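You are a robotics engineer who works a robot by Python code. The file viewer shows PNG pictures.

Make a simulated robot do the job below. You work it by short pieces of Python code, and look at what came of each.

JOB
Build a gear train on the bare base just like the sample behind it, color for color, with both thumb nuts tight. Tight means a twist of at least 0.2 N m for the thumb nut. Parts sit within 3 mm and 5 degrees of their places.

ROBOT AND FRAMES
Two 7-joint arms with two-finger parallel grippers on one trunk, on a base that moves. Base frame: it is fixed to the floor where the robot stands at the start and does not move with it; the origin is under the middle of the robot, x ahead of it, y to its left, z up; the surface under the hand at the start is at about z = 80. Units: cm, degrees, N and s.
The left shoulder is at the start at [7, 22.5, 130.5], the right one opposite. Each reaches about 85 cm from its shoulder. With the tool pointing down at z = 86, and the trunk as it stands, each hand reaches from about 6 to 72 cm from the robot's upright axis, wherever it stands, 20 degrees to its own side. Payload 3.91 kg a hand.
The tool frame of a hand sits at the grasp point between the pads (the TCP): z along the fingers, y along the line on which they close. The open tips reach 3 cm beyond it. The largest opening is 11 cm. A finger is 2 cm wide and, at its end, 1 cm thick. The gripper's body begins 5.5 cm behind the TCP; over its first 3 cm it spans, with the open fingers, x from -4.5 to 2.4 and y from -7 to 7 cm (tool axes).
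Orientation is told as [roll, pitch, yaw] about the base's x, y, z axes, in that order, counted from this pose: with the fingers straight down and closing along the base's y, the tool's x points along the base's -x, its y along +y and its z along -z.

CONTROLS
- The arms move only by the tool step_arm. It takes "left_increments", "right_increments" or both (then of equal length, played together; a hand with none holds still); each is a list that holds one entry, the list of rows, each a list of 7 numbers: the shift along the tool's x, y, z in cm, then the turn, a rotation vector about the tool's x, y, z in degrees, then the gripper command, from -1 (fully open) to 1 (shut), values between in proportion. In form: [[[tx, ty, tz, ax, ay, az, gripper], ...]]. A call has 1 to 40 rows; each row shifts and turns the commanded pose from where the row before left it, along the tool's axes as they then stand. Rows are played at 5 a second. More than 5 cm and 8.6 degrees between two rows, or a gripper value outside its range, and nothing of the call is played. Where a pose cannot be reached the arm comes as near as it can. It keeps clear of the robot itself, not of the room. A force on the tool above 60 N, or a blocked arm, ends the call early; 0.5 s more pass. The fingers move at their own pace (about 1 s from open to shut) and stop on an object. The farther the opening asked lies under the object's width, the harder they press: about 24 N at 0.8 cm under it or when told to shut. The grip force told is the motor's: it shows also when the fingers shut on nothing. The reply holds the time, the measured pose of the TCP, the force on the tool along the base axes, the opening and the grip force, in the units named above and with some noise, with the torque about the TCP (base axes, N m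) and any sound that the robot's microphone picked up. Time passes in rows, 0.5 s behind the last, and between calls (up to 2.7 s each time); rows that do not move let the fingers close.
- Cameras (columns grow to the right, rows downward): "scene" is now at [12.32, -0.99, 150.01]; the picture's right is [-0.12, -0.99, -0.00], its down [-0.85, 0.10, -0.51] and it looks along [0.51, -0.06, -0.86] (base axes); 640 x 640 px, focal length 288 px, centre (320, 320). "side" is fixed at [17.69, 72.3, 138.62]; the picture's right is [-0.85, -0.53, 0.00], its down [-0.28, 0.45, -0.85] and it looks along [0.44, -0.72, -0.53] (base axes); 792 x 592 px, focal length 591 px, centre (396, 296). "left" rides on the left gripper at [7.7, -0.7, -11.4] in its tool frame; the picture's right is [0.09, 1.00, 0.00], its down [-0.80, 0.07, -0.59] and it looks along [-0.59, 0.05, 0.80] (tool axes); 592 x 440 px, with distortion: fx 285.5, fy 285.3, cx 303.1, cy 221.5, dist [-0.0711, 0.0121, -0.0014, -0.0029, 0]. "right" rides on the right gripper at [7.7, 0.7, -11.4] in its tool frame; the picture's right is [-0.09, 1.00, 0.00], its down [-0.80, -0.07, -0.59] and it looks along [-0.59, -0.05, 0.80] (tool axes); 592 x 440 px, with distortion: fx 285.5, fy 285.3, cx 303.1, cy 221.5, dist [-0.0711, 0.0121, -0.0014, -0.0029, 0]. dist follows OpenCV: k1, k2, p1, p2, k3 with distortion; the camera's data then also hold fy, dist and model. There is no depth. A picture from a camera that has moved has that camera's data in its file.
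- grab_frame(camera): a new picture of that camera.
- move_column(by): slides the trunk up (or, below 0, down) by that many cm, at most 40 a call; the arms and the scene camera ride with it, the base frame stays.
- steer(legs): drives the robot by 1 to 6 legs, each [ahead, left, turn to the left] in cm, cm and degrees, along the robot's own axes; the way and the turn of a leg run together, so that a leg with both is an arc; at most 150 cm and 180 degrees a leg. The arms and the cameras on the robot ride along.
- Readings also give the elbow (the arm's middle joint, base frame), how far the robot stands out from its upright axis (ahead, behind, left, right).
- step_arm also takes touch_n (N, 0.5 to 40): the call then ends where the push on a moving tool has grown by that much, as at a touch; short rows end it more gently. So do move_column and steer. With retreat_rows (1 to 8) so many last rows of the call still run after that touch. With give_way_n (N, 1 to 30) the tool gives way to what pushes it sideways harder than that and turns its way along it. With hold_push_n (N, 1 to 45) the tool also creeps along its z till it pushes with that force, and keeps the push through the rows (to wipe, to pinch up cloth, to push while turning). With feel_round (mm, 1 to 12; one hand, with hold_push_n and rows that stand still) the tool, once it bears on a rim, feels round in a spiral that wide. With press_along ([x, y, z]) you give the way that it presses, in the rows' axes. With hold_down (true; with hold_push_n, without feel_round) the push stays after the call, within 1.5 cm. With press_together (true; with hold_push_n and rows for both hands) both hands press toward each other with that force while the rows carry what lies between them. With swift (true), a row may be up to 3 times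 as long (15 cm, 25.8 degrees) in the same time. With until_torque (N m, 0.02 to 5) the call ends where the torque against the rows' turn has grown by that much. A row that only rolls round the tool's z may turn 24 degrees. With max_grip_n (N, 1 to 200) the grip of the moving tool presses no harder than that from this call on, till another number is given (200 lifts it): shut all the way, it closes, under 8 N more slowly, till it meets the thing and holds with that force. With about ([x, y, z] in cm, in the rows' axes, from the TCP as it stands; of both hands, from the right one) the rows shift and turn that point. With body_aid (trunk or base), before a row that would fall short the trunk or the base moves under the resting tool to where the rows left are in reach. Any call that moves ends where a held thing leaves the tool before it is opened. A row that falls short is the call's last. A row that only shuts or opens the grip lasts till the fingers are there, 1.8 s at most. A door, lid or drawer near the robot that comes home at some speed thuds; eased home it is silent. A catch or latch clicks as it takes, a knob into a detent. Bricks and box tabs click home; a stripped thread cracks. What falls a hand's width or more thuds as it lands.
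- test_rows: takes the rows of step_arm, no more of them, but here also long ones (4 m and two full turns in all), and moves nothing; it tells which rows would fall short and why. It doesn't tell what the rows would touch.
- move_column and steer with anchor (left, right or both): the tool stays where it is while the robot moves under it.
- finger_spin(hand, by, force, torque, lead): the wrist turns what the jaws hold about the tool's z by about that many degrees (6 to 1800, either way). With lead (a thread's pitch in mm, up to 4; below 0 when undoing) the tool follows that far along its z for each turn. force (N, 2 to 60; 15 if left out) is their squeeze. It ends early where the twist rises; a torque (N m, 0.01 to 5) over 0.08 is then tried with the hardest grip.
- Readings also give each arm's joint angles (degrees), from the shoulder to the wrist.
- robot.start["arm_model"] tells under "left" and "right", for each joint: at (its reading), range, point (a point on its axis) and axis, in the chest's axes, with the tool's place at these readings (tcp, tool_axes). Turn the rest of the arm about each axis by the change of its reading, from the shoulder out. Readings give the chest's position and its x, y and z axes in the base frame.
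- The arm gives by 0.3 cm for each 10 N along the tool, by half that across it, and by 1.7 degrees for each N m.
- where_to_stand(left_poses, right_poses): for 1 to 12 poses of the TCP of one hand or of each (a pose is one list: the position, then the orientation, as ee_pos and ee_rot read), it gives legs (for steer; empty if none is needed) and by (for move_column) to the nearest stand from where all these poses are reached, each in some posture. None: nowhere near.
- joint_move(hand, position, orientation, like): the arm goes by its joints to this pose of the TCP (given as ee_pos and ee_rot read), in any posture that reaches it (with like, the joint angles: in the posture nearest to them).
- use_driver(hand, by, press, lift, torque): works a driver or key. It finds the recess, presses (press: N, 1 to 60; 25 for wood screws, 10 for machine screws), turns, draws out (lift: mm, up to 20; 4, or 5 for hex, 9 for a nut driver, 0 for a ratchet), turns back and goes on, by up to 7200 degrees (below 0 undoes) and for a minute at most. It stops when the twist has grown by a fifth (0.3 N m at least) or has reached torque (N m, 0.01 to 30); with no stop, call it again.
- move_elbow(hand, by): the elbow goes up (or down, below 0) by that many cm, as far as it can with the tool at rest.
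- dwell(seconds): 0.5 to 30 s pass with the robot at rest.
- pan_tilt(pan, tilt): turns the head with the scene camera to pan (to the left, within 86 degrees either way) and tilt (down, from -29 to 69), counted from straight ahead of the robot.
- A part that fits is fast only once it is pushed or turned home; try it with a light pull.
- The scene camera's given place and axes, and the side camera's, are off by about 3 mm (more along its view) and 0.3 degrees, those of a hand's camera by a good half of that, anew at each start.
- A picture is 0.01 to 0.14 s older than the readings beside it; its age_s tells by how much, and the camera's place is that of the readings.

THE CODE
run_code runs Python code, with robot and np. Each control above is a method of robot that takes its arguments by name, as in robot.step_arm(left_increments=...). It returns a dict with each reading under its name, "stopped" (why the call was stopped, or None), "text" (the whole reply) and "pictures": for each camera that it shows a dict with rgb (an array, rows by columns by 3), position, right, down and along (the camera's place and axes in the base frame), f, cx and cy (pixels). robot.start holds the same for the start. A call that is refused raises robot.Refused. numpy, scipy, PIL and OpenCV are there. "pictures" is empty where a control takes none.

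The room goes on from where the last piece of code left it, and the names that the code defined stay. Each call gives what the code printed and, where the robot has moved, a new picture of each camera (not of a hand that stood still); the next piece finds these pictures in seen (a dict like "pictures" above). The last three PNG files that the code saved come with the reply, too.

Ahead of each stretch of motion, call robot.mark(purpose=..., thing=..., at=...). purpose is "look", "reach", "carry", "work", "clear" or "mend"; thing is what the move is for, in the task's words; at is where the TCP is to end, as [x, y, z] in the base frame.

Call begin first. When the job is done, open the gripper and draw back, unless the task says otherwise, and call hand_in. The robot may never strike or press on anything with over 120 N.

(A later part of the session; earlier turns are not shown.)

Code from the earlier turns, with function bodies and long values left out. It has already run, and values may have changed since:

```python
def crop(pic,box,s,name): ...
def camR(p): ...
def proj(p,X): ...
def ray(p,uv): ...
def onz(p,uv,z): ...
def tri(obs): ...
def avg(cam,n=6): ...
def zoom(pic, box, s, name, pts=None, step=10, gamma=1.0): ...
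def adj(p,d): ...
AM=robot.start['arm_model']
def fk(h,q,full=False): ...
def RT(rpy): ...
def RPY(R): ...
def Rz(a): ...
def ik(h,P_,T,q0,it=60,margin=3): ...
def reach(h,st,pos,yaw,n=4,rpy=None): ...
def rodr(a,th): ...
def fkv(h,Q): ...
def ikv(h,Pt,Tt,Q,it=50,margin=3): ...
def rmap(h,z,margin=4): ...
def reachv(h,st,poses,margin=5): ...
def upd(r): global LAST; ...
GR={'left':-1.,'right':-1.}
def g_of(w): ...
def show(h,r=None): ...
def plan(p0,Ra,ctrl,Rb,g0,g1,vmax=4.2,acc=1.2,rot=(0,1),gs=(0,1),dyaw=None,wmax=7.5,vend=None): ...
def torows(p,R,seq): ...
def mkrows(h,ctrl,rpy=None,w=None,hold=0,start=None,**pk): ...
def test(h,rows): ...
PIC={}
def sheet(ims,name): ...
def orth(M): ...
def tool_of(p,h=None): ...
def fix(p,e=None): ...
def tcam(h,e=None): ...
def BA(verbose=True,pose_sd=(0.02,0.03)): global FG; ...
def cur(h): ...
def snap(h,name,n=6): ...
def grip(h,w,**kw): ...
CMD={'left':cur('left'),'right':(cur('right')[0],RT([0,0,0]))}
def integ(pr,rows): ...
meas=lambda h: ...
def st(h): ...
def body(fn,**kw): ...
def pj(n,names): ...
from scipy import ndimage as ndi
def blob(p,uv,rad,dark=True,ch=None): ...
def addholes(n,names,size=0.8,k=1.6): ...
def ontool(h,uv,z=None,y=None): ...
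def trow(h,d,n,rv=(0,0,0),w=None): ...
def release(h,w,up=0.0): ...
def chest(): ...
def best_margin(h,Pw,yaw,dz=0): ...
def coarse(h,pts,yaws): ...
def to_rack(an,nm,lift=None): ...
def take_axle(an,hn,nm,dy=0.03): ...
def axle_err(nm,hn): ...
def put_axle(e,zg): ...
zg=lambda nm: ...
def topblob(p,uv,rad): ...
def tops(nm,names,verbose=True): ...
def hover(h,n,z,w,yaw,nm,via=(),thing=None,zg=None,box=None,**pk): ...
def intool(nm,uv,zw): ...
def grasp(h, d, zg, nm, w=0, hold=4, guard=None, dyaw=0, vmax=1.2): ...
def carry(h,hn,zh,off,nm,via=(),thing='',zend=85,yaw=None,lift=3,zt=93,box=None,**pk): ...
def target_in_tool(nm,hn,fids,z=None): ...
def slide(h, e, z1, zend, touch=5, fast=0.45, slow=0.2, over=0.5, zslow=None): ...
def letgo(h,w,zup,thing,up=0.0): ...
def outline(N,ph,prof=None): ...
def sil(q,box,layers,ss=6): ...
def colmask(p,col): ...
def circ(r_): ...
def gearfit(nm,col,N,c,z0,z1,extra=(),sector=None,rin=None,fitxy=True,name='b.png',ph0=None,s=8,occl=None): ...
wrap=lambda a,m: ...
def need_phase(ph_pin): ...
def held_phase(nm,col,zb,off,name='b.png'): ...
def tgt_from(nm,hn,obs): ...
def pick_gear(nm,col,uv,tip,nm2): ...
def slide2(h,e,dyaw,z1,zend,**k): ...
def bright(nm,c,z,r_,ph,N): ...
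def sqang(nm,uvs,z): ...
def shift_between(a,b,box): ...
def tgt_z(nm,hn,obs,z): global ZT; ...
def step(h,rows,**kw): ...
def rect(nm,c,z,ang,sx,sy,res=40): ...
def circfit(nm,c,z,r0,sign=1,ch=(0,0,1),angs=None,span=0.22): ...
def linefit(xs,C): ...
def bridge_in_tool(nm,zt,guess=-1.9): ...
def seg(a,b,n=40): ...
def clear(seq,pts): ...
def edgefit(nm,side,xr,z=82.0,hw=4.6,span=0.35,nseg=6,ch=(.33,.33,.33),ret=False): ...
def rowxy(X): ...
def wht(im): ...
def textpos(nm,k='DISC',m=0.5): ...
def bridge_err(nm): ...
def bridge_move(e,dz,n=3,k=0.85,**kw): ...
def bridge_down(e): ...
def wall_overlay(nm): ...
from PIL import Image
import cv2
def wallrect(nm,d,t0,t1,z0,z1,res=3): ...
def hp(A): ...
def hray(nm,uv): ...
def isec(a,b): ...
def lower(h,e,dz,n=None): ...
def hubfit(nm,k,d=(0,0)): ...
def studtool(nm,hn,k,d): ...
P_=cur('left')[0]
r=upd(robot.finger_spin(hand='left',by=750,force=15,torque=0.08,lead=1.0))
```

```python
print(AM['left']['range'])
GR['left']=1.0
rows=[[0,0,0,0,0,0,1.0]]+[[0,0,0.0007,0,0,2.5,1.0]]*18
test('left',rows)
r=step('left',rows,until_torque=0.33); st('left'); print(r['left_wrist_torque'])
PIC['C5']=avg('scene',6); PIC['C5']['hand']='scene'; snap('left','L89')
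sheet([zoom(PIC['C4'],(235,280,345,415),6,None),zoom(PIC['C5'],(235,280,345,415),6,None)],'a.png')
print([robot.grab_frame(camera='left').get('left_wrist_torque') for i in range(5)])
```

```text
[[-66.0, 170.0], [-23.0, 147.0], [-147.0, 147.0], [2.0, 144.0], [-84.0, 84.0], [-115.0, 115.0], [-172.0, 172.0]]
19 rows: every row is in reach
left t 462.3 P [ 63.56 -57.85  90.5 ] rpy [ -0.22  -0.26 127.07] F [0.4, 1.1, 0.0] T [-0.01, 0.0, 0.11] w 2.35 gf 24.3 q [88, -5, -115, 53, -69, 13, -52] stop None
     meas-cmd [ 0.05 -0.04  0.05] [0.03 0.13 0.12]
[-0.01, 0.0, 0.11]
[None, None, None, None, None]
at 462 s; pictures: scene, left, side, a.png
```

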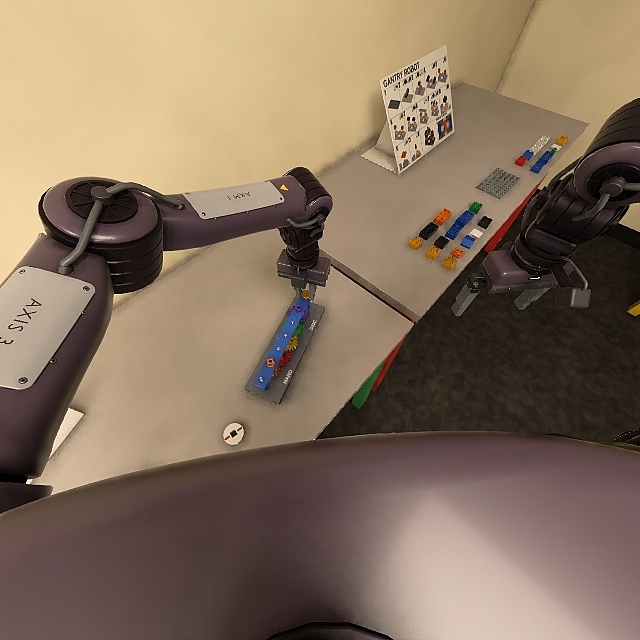

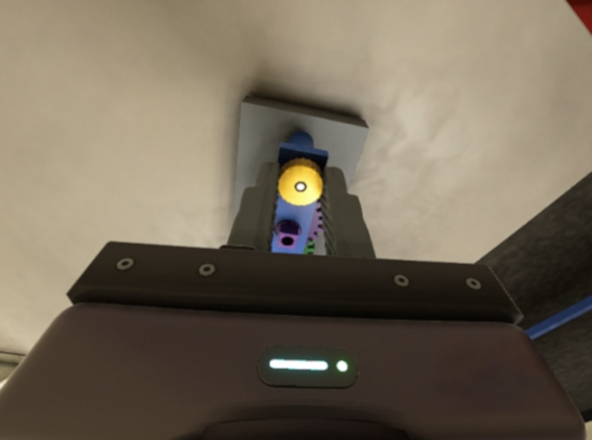

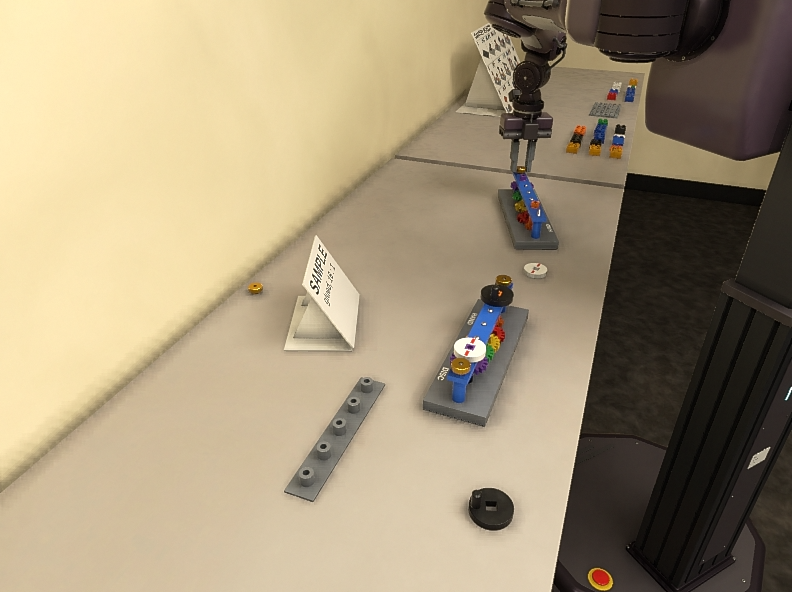

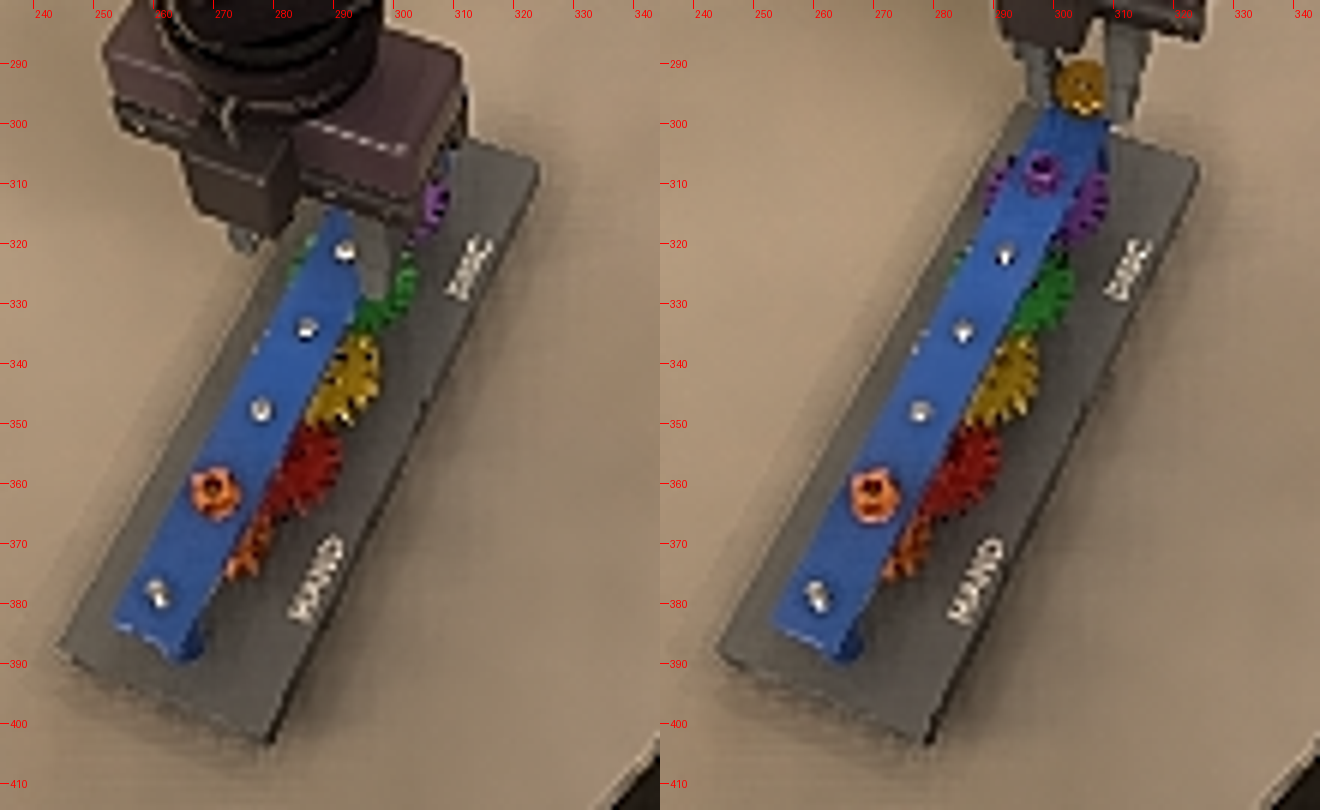

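```python
rows=[[0,0,0.0008,0,0,3.0,1.0]]*28
test('left',rows)
r=step('left',rows,until_torque=0.22); st('left'); print(r['left_wrist_torque'])
snap('left','L90')
sheet([zoom(PIC[k],(270,150,330,212),7,None,gamma=0.8) for k in ('L88','L89','L90')],'a.png')
```

```text
28 rows: every row is in reach
left t 469.5 P [ 63.66 -57.76  90.52] rpy [-0.03 -0.39 42.97] F [1.1, -1.0, 0.1] T [0.01, -0.07, 0.07] w 2.37 gf 24.1 q [94, -7, -126, 58, -60, 22, -128] stop None
     meas-cmd [0.16 0.05 0.09] [-0.07 -0.16  0.02]
[0.01, -0.07, 0.07]
at 470 s; pictures: scene, left, side, a.png
```

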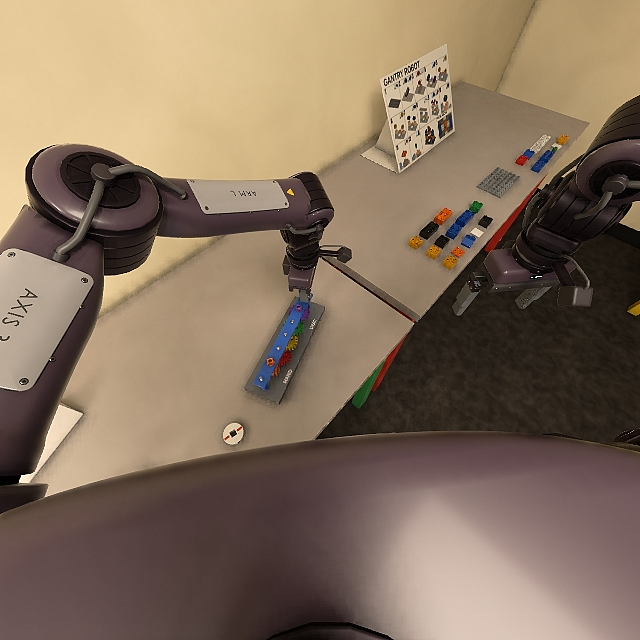

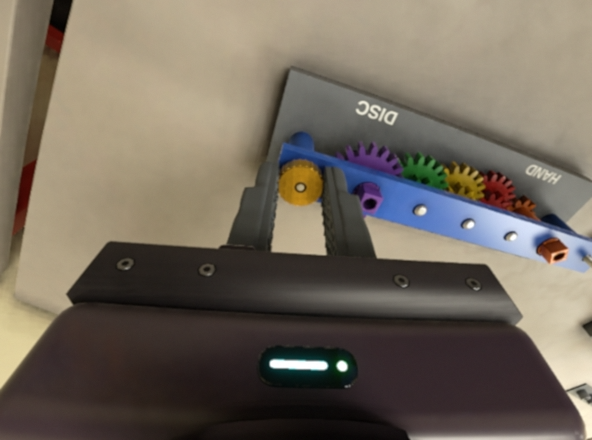

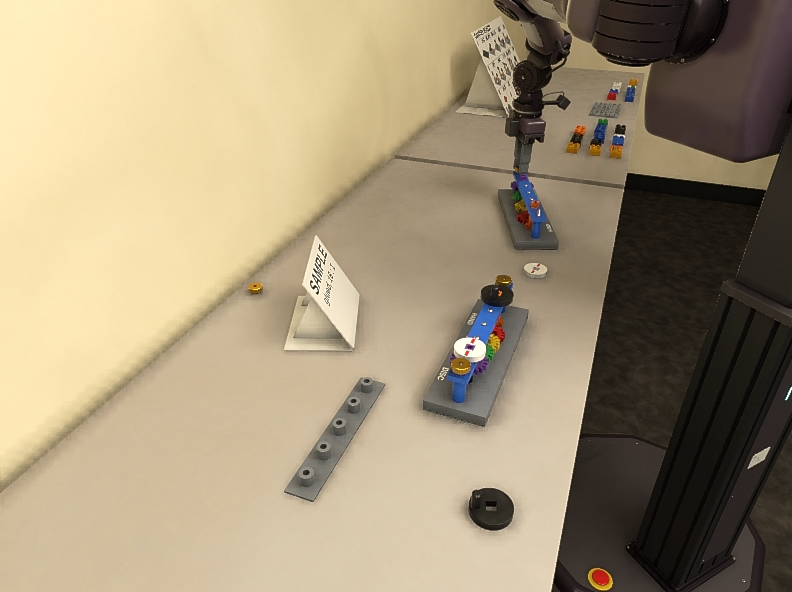

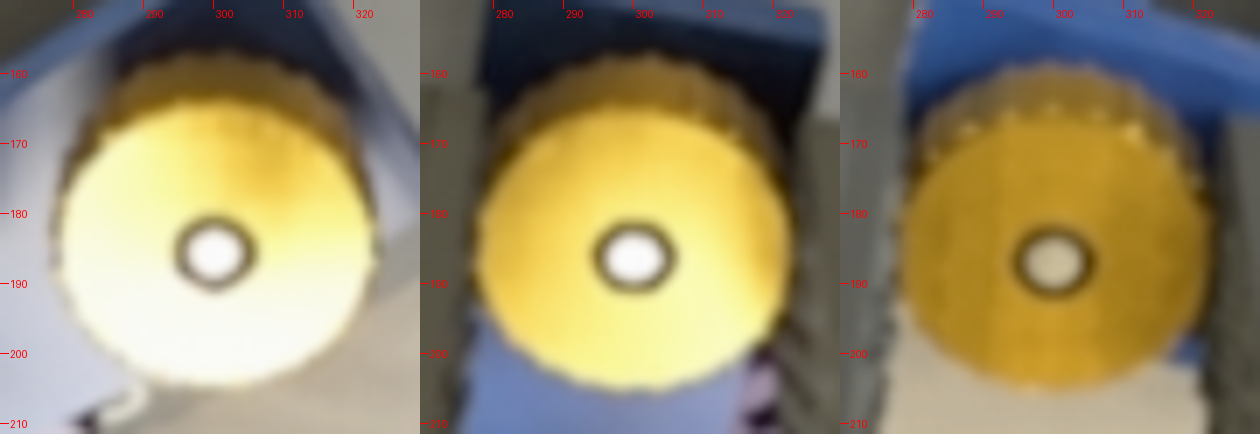

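```python
def knurl(nm,uv,zt=2.15,N=None,show=False):
    tc=tcam('left'); c=ontool('left',uv,z=zt); g=PIC[nm]['rgb'].astype(float)
    an=np.radians(np.arange(0,360,1.0)); rs=np.arange(0.9,1.5,0.01)
    A,Rr=np.meshgrid(an,rs); X=np.c_[c[0]+(Rr*np.cos(A)).ravel(),c[1]+(Rr*np.sin(A)).ravel(),np.full(A.size,zt)]
    u=proj(tc,X).astype(np.float32).reshape(*A.shape,2)
    im=cv2.remap(PIC[nm]['rgb'],u[...,0],u[...,1],cv2.INTER_CUBIC)
    return np.roll(im,90,axis=1)
ims=[knurl('L85',(299.9,189)),knurl('L86',(300,188.6)),knurl('L87',(300.9,187.2)),knurl('L88',(300.2,185.6)),knurl('L89',(300.1,186.4)),knurl('L90',(300.1,187))]
Image.fromarray(np.vstack(ims)).resize((1440,1080),Image.BICUBIC).save('a.png')
for k,im in zip(['L85','L86','L87','L88','L89','L90'],ims):
    g=im[28:42].astype(float).mean((0,2)); g=np.log(g); g=g-ndi.gaussian_filter1d(g,8,mode='wrap')
    o=[]
    for lo,hi in ((45,135),(225,315)):
        w=np.zeros(360); w[lo:hi]=np.hanning(hi-lo); F=np.fft.rfft(g*w); n=np.abs(F[15:45]).argmax()+15
        o.append((n,round(np.abs(F[24]),2),round(np.degrees(np.angle(F[24]))/24,1)))
    print(k,o,RPY(tool_of(PIC[k])[1])[2])
```

```text
L85 [(np.int64(23), np.float64(1.88), np.float64(-6.9)), (np.int64(23), np.float64(1.61), np.float64(0.6))] -59.01879540036587
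L86 [(np.int64(24), np.float64(2.27), np.float64(-4.6)), (np.int64(24), np.float64(1.32), np.float64(1.9))] -58.96707914001412
L87 [(np.int64(24), np.float64(2.24), np.float64(-0.1)), (np.int64(15), np.float64(0.06), np.float64(1.4))] 0.9603123194375331
L88 [(np.int64(24), np.float64(0.72), np.float64(0.7)), (np.int64(30), np.float64(0.11), np.float64(4.0))] 171.94761855440544
L89 [(np.int64(23), np.float64(0.58), np.float64(-1.2)), (np.int64(23), np.float64(0.79), np.float64(-0.9))] 127.07275798917328
L90 [(np.int64(25), np.float64(1.82), np.float64(5.3)), (np.int64(15), np.float64(0.23), np.float64(-2.7))] 42.968084829563196
at 470 s; pictures: a.png
```

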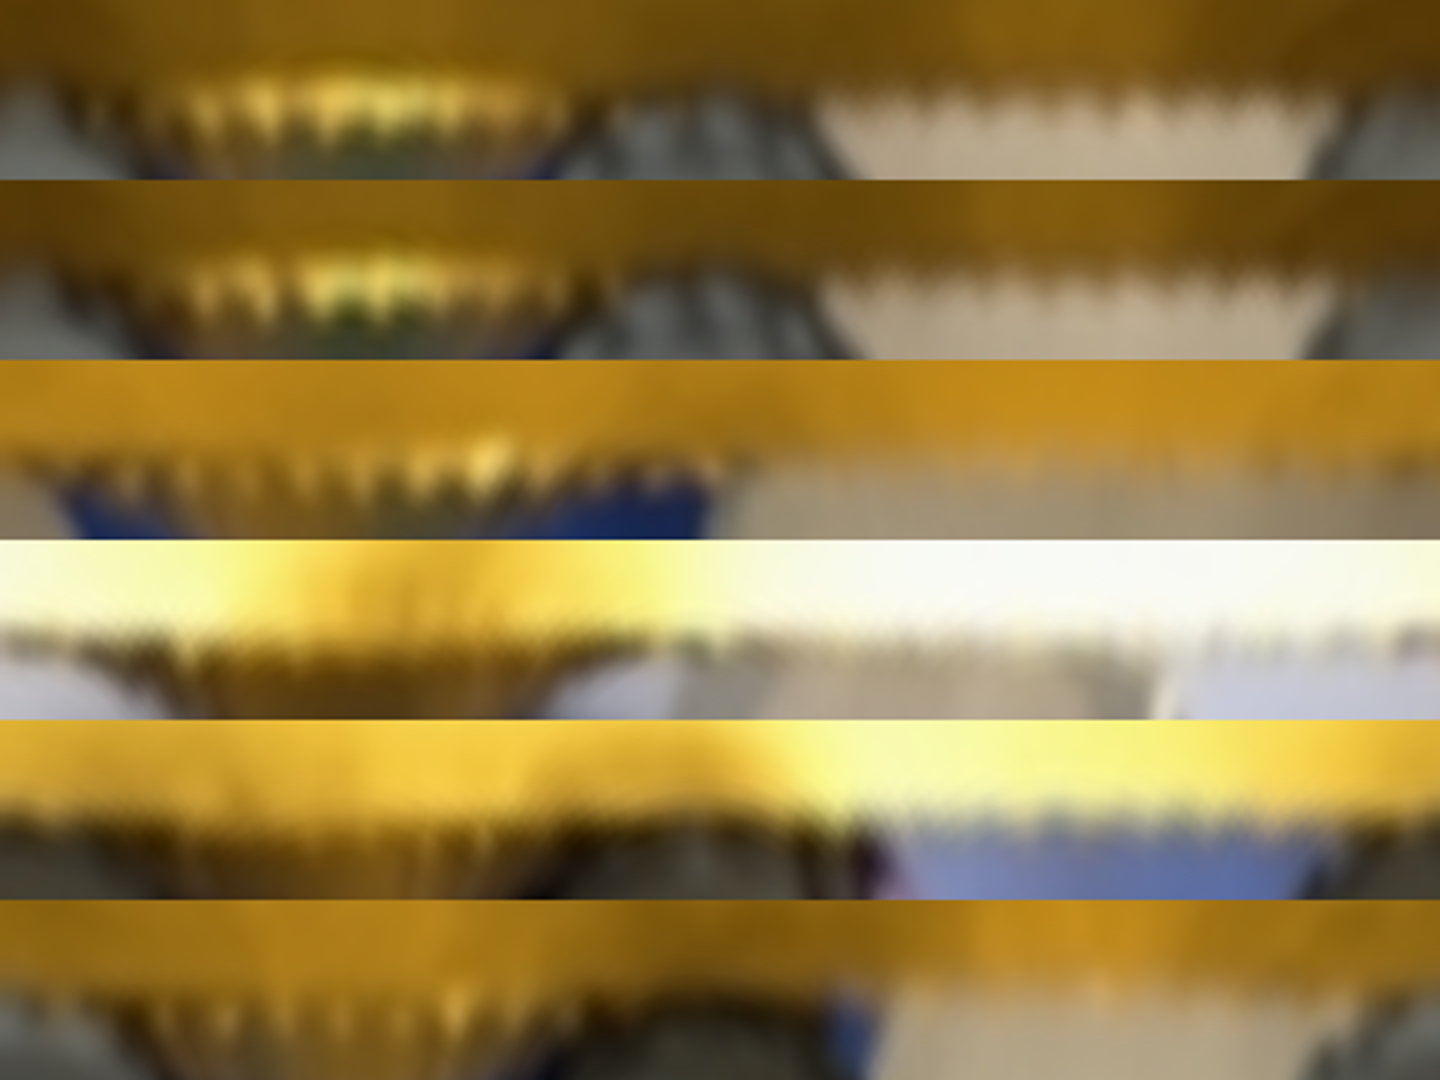

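```python
r=upd(robot.dwell(seconds=0.5)); print('rest',r['left_wrist_torque'],r.get('left_mean force'))
rows=[[0,0,0,0,0,2.5,1.0]]*6
r=step('left',rows,until_torque=0.17); st('left'); print(r['left_wrist_torque'])
snap('left','L91')
def kph(k,uv):
    im=knurl(k,uv); g=im[28:42].astype(float).mean((0,2)); g=np.log(g); g=g-ndi.gaussian_filter1d(g,8,mode='wrap'); o=[]
    for lo,hi in ((45,135),(225,315)):
        w=np.zeros(360); w[lo:hi]=np.hanning(hi-lo); F=np.fft.rfft(g*w); o.append((round(float(np.abs(F[24])),2),round(float(np.degrees(np.angle(F[24]))/24),1)))
    print(k,o,'yaw',round(RPY(tool_of(PIC[k])[1])[2],1))
kph('L90',(300.1,187)); kph('L91',(300.1,187))
sheet([zoom(PIC[k],(270,150,330,212),9,None,gamma=0.8) for k in ('L90','L91')],'a.png')
```

```text
rest [-0.05, -0.03, -0.03] [1.4, -0.39, -0.13]
left t 471.5 P [ 63.6  -57.69  90.49] rpy [-0.15 -0.28 33.27] F [1.2, -0.4, 0.5] T [-0.04, -0.01, -0.07] w 2.34 gf 23.5 q [96, -7, -128, 59, -58, 23, -135] stop stopped in row 5 (left hand): the torque grew by the amount asked; the commanded pose is now the measured one
   >> stopped in row 5 (left hand): the torque grew by the amount asked; the commanded pose is now the measured one
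     meas-cmd [0. 0. 0.] [0. 0. 0.]
[-0.04, -0.01, -0.07]
L90 [(1.82, 5.3), (0.23, -2.7)] yaw 43.0
L91 [(1.56, 1.1), (0.27, 6.9)] yaw 33.3
at 471 s; pictures: scene, left, side, a.png
```

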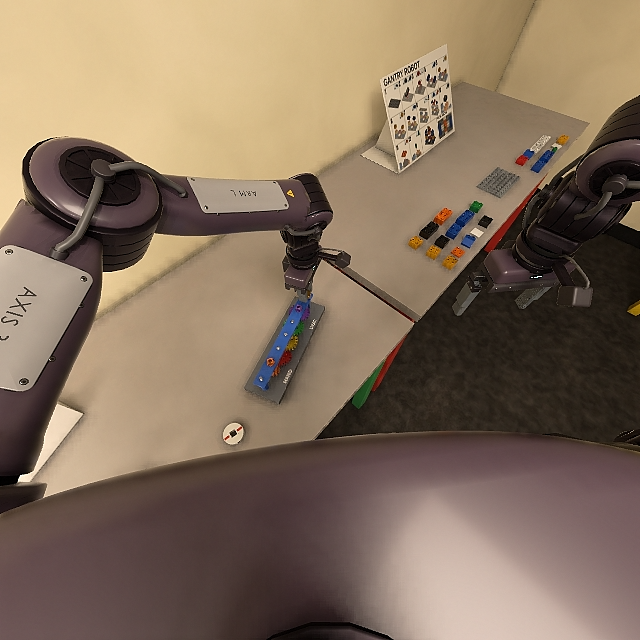

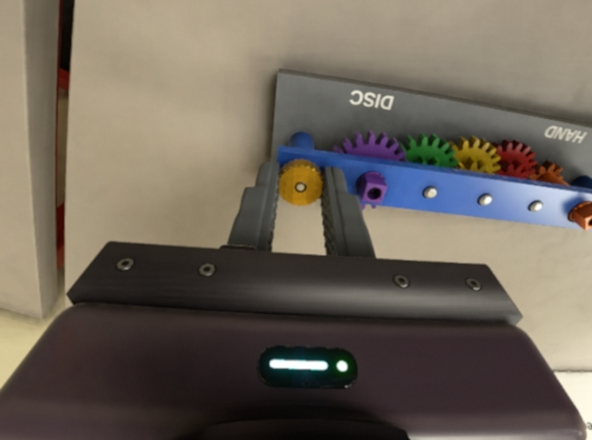

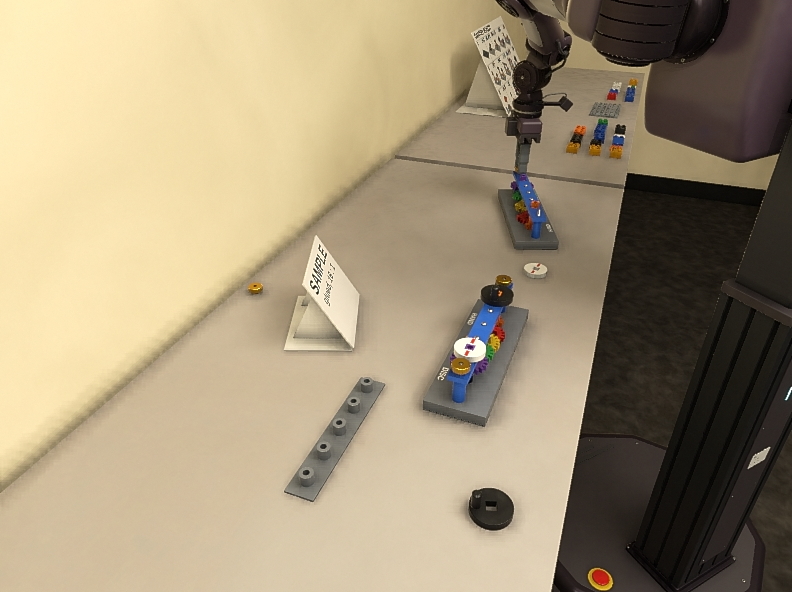

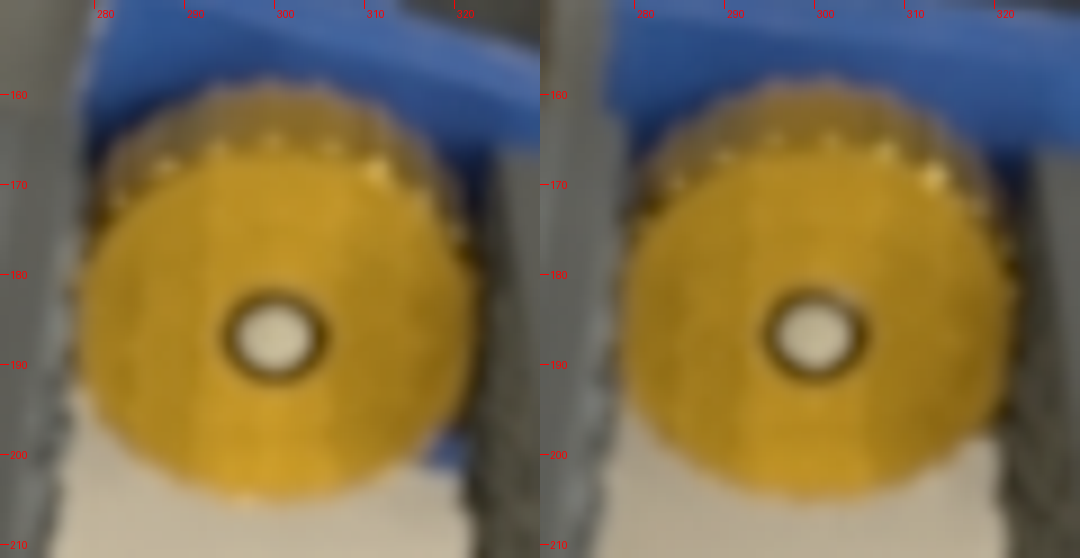

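```python
r=upd(robot.finger_spin(hand='left',by=90,force=60,torque=0.25,lead=1.0)); print(r['stopped']); print(r['text'])
CMD['left']=cur('left'); st('left'); snap('left','L92')
zoom(PIC['L92'],(245,130,355,240),9,'a.png',step=5,gamma=0.8)
```

```text
None
time_s: 502.3
left_ee_pos: [63.41, -57.69, 90.51]
left_ee_rot: [0.8, -0.7, -21.3]
left_wrist_force: [1.0, -0.4, -0.4]
left_mean force: [0.49, -0.48, -0.13]
left_wrist_torque: [-0.01, 0.0, -0.02]
left_width: 3.67
left_finger_force: 0.1
left_joint angles: [104.0, -13.2, -145.1, 65.2, -38.8, 33.4, -173.3]
left_elbow: [54.82, -33.3, 133.69]
right_ee_pos: [31.9, -76.92, 105.82]
right_ee_rot: [0.1, 0.1, -30.2]
right_wrist_force: [0.6, 0.0, 0.1]
right_mean force: [0.08, 0.03, -0.1]
right_wrist_torque: [0.0, 0.05, -0.04]
right_width: 10.97
right_finger_force: 0.1
right_joint angles: [-23.7, 111.8, 22.9, 124.1, -76.6, 14.9, 134.6]
right_elbow: [3.41, -78.05, 138.0]
trunk travel left (down, up): [-77.5, 16.5]
robot x, y, heading: [16.95, -28.22, -30.3]
stands out: [59.8, 26.5, 28.9, 58.3]
chest position: [17.11, -28.5, 127.93]
chest axes: [[0.8641, -0.5033, -0.004], [0.5033, 0.8641, 0.0021], [0.0024, -0.0038, 1.0]]
head pan, tilt: [-6.7, 59.0]
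fingers rolled: 89.0
strokes: 4
left t 502.3 P [ 63.5  -57.65  90.51] rpy [  0.76  -0.72 -21.32] F [1.0, -0.4, -0.4] T [-0.01, 0.0, -0.02] w 3.67 gf 0.1 q [104, -13, -145, 65, -39, 33, -173] stop None
   >> fingers rolled: 89.0
   >> strokes: 4
     meas-cmd [0. 0. 0.] [0. 0. 0.]
at 502 s; pictures: scene, left, side, a.png
```

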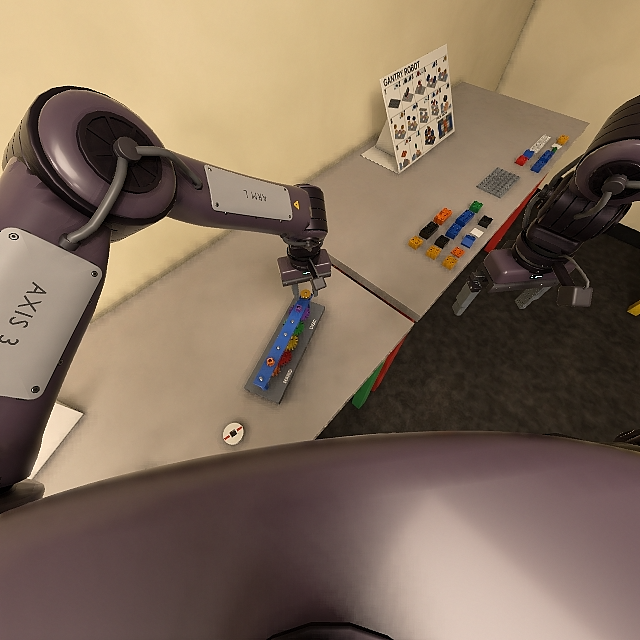

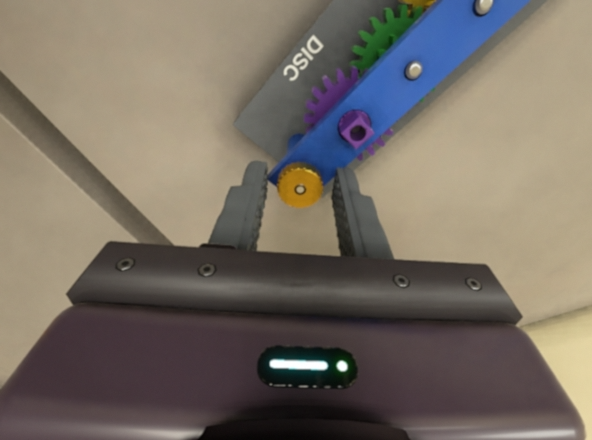

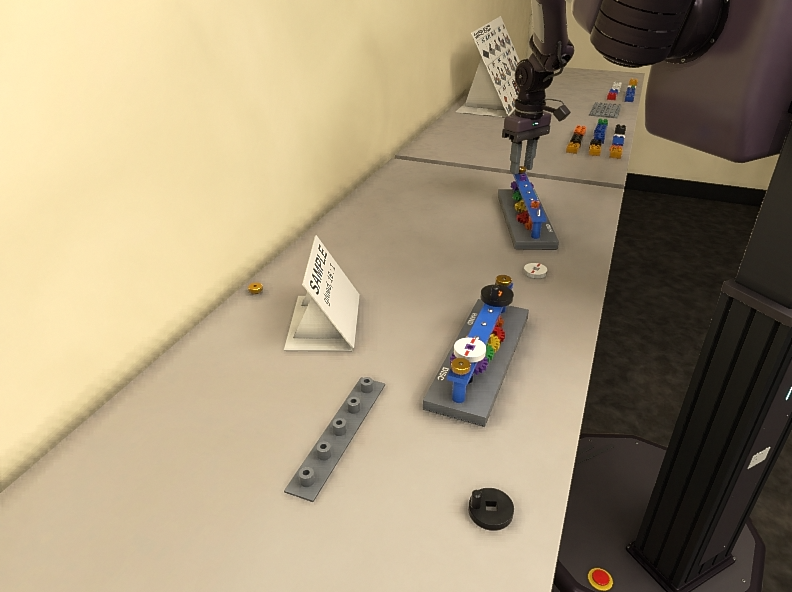

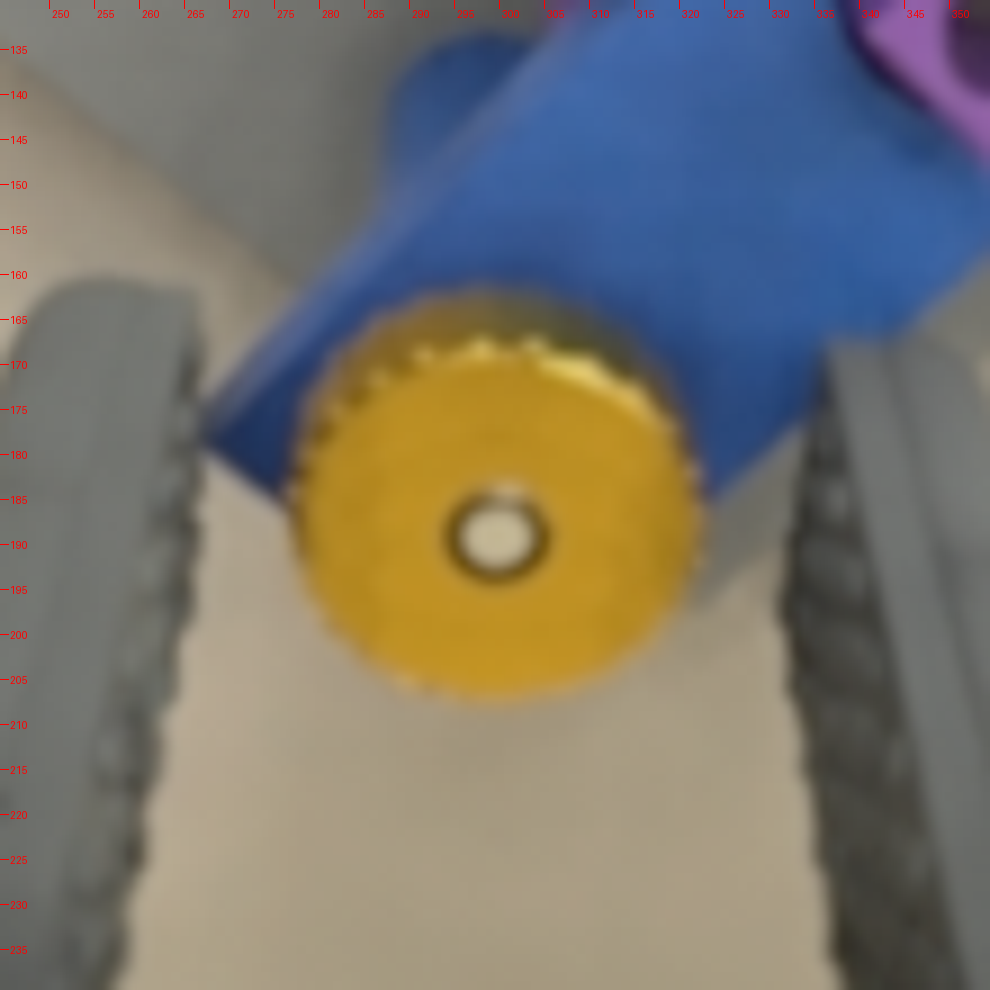

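```python
kph('L92',(299.7,189.2))
t,X=intool('L92',(299.7,189.2),88.3); print(t,X)
GR['left']=g_of(3.7)
P_=cur('left')[0]
robot.mark(purpose='work',thing='thumb nut',at=[X[0],X[1],90.4])
rows=mkrows('left',[[X[0],X[1],90.4]],90.0,w=3.7,dyaw=90+21.3,wmax=8.4,acc=2)
rows+=[[0,0,0,0,0,0,1.0]]
print(len(rows)); test('left',rows)
step('left',rows); st('left'); snap('left','L93'); 
zoom(PIC['L93'],(245,130,355,240),9,'a.png',step=5,gamma=0.8)
```

```text
L92 [(1.84, -6.3), (0.19, 5.4)] yaw -21.3
[-0.17 -0.    2.21] [ 63.69 -57.69  88.3 ]
17
17 rows: every row is in reach
left t 506.6 P [ 63.7  -57.75  90.53] rpy [ 0.52 -0.37 89.99] F [-2.0, -0.9, 0.3] T [0.0, 0.01, 0.02] w 2.36 gf 24.1 q [89, -5, -115, 53, -69, 14, -89] stop None
     meas-cmd [ 0.   -0.05  0.13] [ 0.37  0.52 -0.  ]
at 507 s; pictures: scene, left, side, a.png
```

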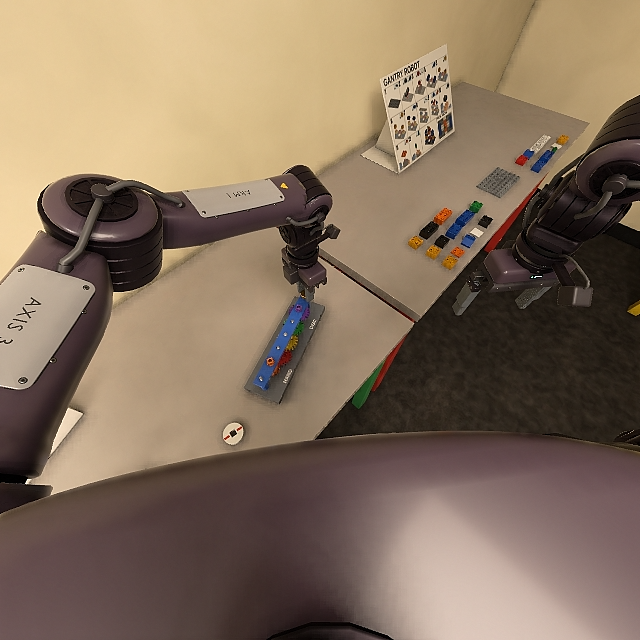

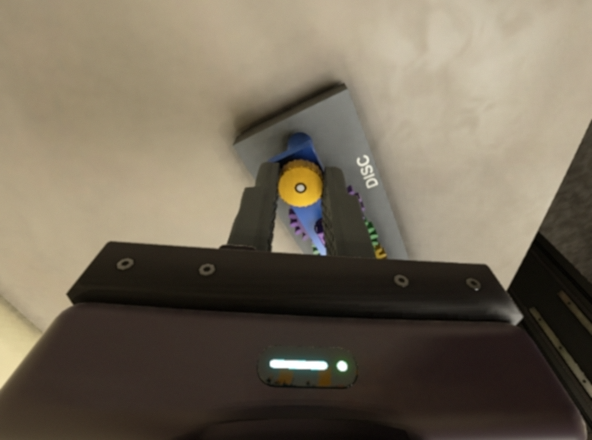

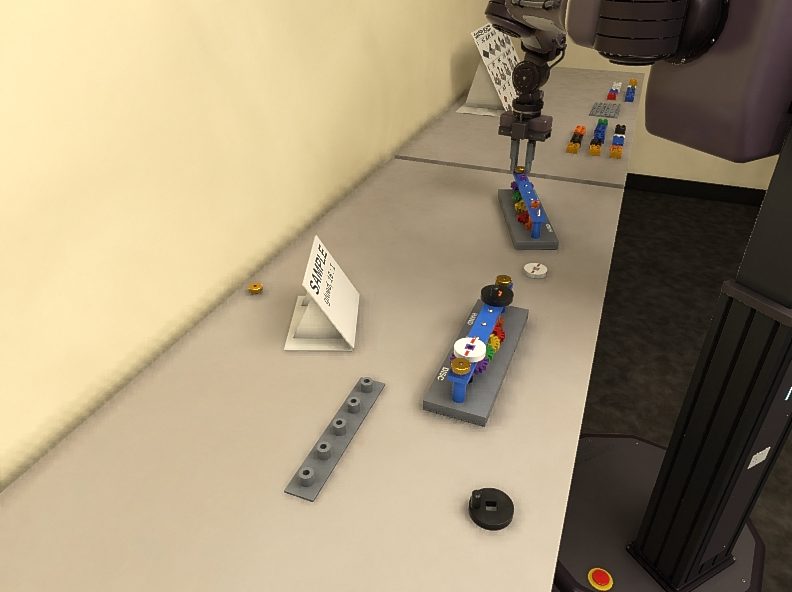

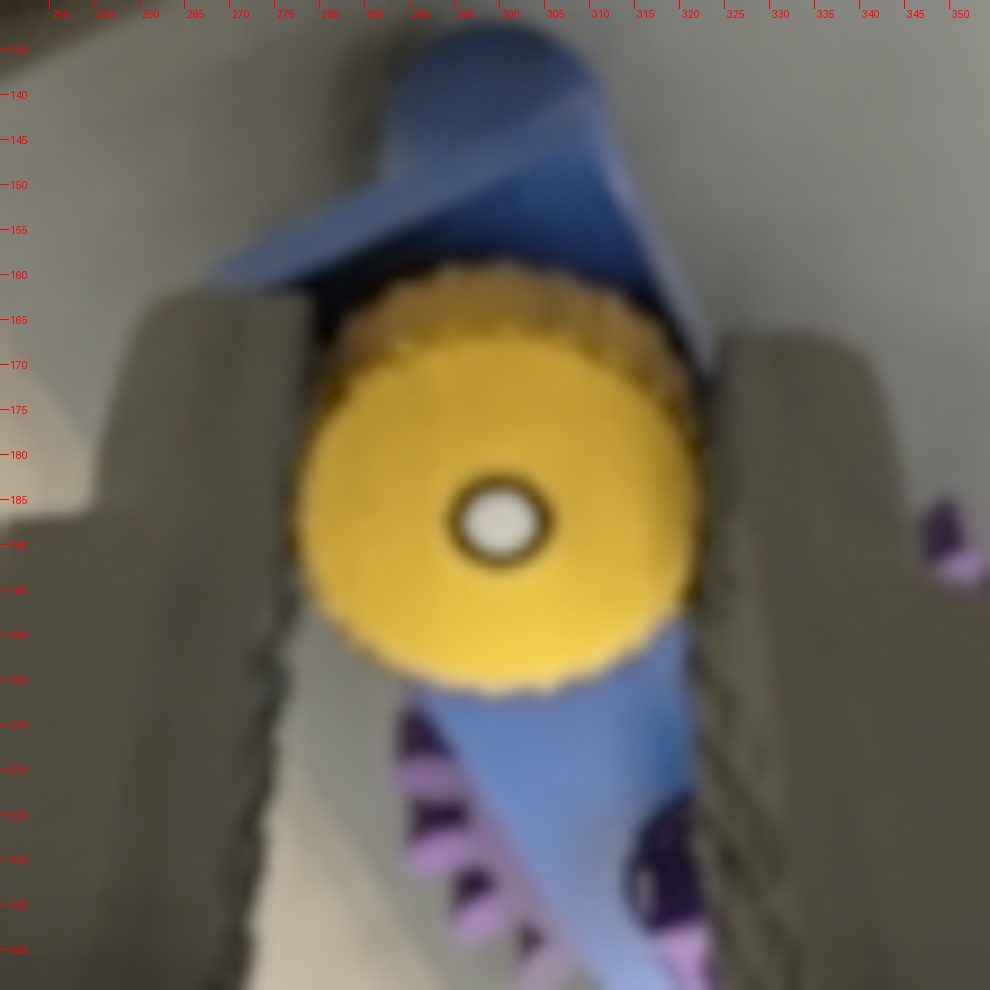

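```python
rows=[[0,0,0,0,0,8.0,1.0]]*7
r=step('left',rows,until_torque=0.30); st('left'); print(r['left_wrist_torque'])
snap('left','L94'); kph('L93',(300.0,187.5)); kph('L94',(300.0,187.3))
sheet([zoom(PIC[k],(270,150,330,212),9,None,gamma=0.8) for k in ('L93','L94')],'a.png')
```

```text
left t 509.2 P [ 63.71 -57.78  90.41] rpy [ 0.6   0.31 34.07] F [-1.9, 2.3, 0.1] T [-0.01, -0.01, 0.11] w 2.36 gf 23.5 q [95, -8, -128, 57, -58, 25, -136] stop None
     meas-cmd [ 0.01 -0.08  0.01] [0.32 0.6  0.07]
[-0.01, -0.01, 0.11]
L93 [(1.05, 1.5), (1.1, 3.3)] yaw 90.0
L94 [(0.53, -2.6), (0.25, 5.5)] yaw 34.1
at 509 s; pictures: scene, left, side, a.png
```

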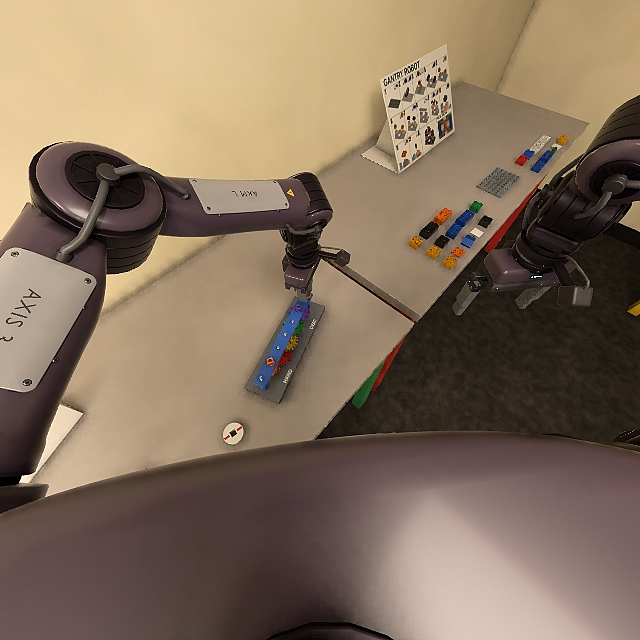

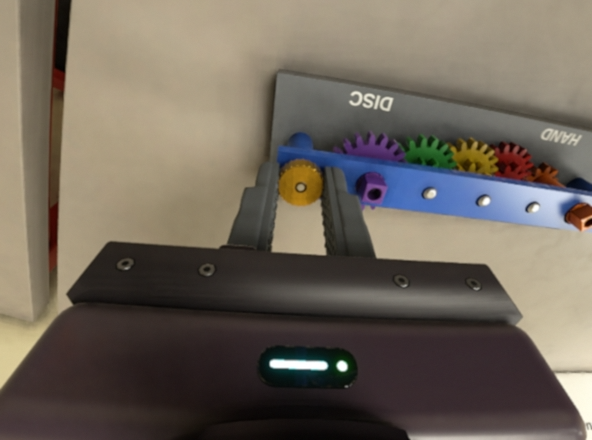

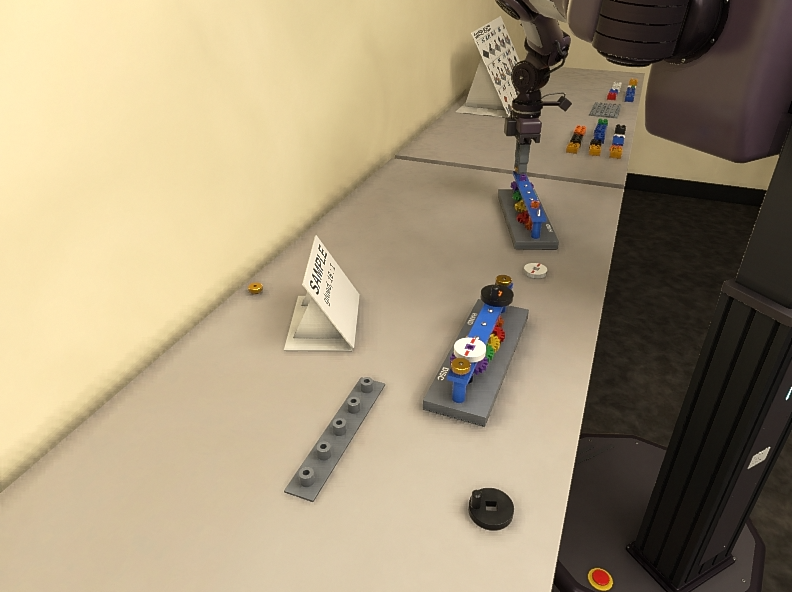

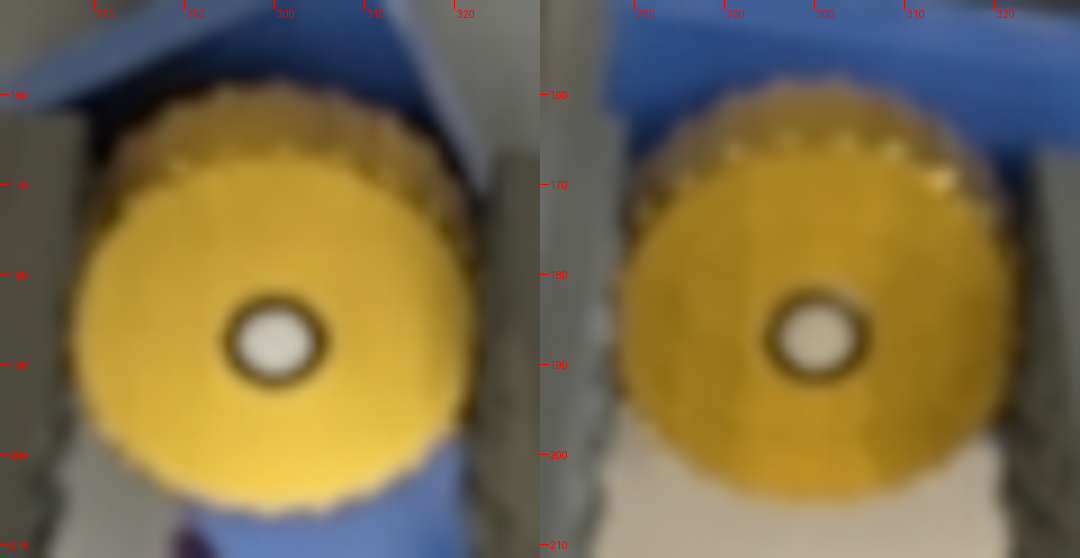

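```python
r=upd(robot.dwell(seconds=0.5)); print('rest',r['left_wrist_torque'],r.get('left_mean force'))
rows=[[0,0,0,0,0,5.0,1.0]]*5
r=step('left',rows,until_torque=0.215); st('left'); print(r['left_wrist_torque'])
snap('left','L95'); kph('L95',(300.0,187.3))
sheet([zoom(PIC[k],(270,150,330,212),9,None,gamma=0.8) for k in ('L94','L95')],'a.png')
```

```text
rest [-0.04, -0.06, 0.01] [-1.42, 1.6, -0.3]
left t 510.5 P [ 63.86 -57.71  90.4 ] rpy [ 0.59  0.14 29.5 ] F [-0.6, 2.7, -0.2] T [0.01, 0.04, -0.05] w 2.36 gf 24.3 q [96, -8, -129, 58, -57, 25, -139] stop stopped in row 3 (left hand): the torque grew by the amount asked; the commanded pose is now the measured one
   >> stopped in row 3 (left hand): the torque grew by the amount asked; the commanded pose is now the measured one
     meas-cmd [0. 0. 0.] [0. 0. 0.]
[0.01, 0.04, -0.05]
L95 [(0.16, 2.4), (0.01, -4.0)] yaw 29.5
at 511 s; pictures: scene, left, side, a.png
```

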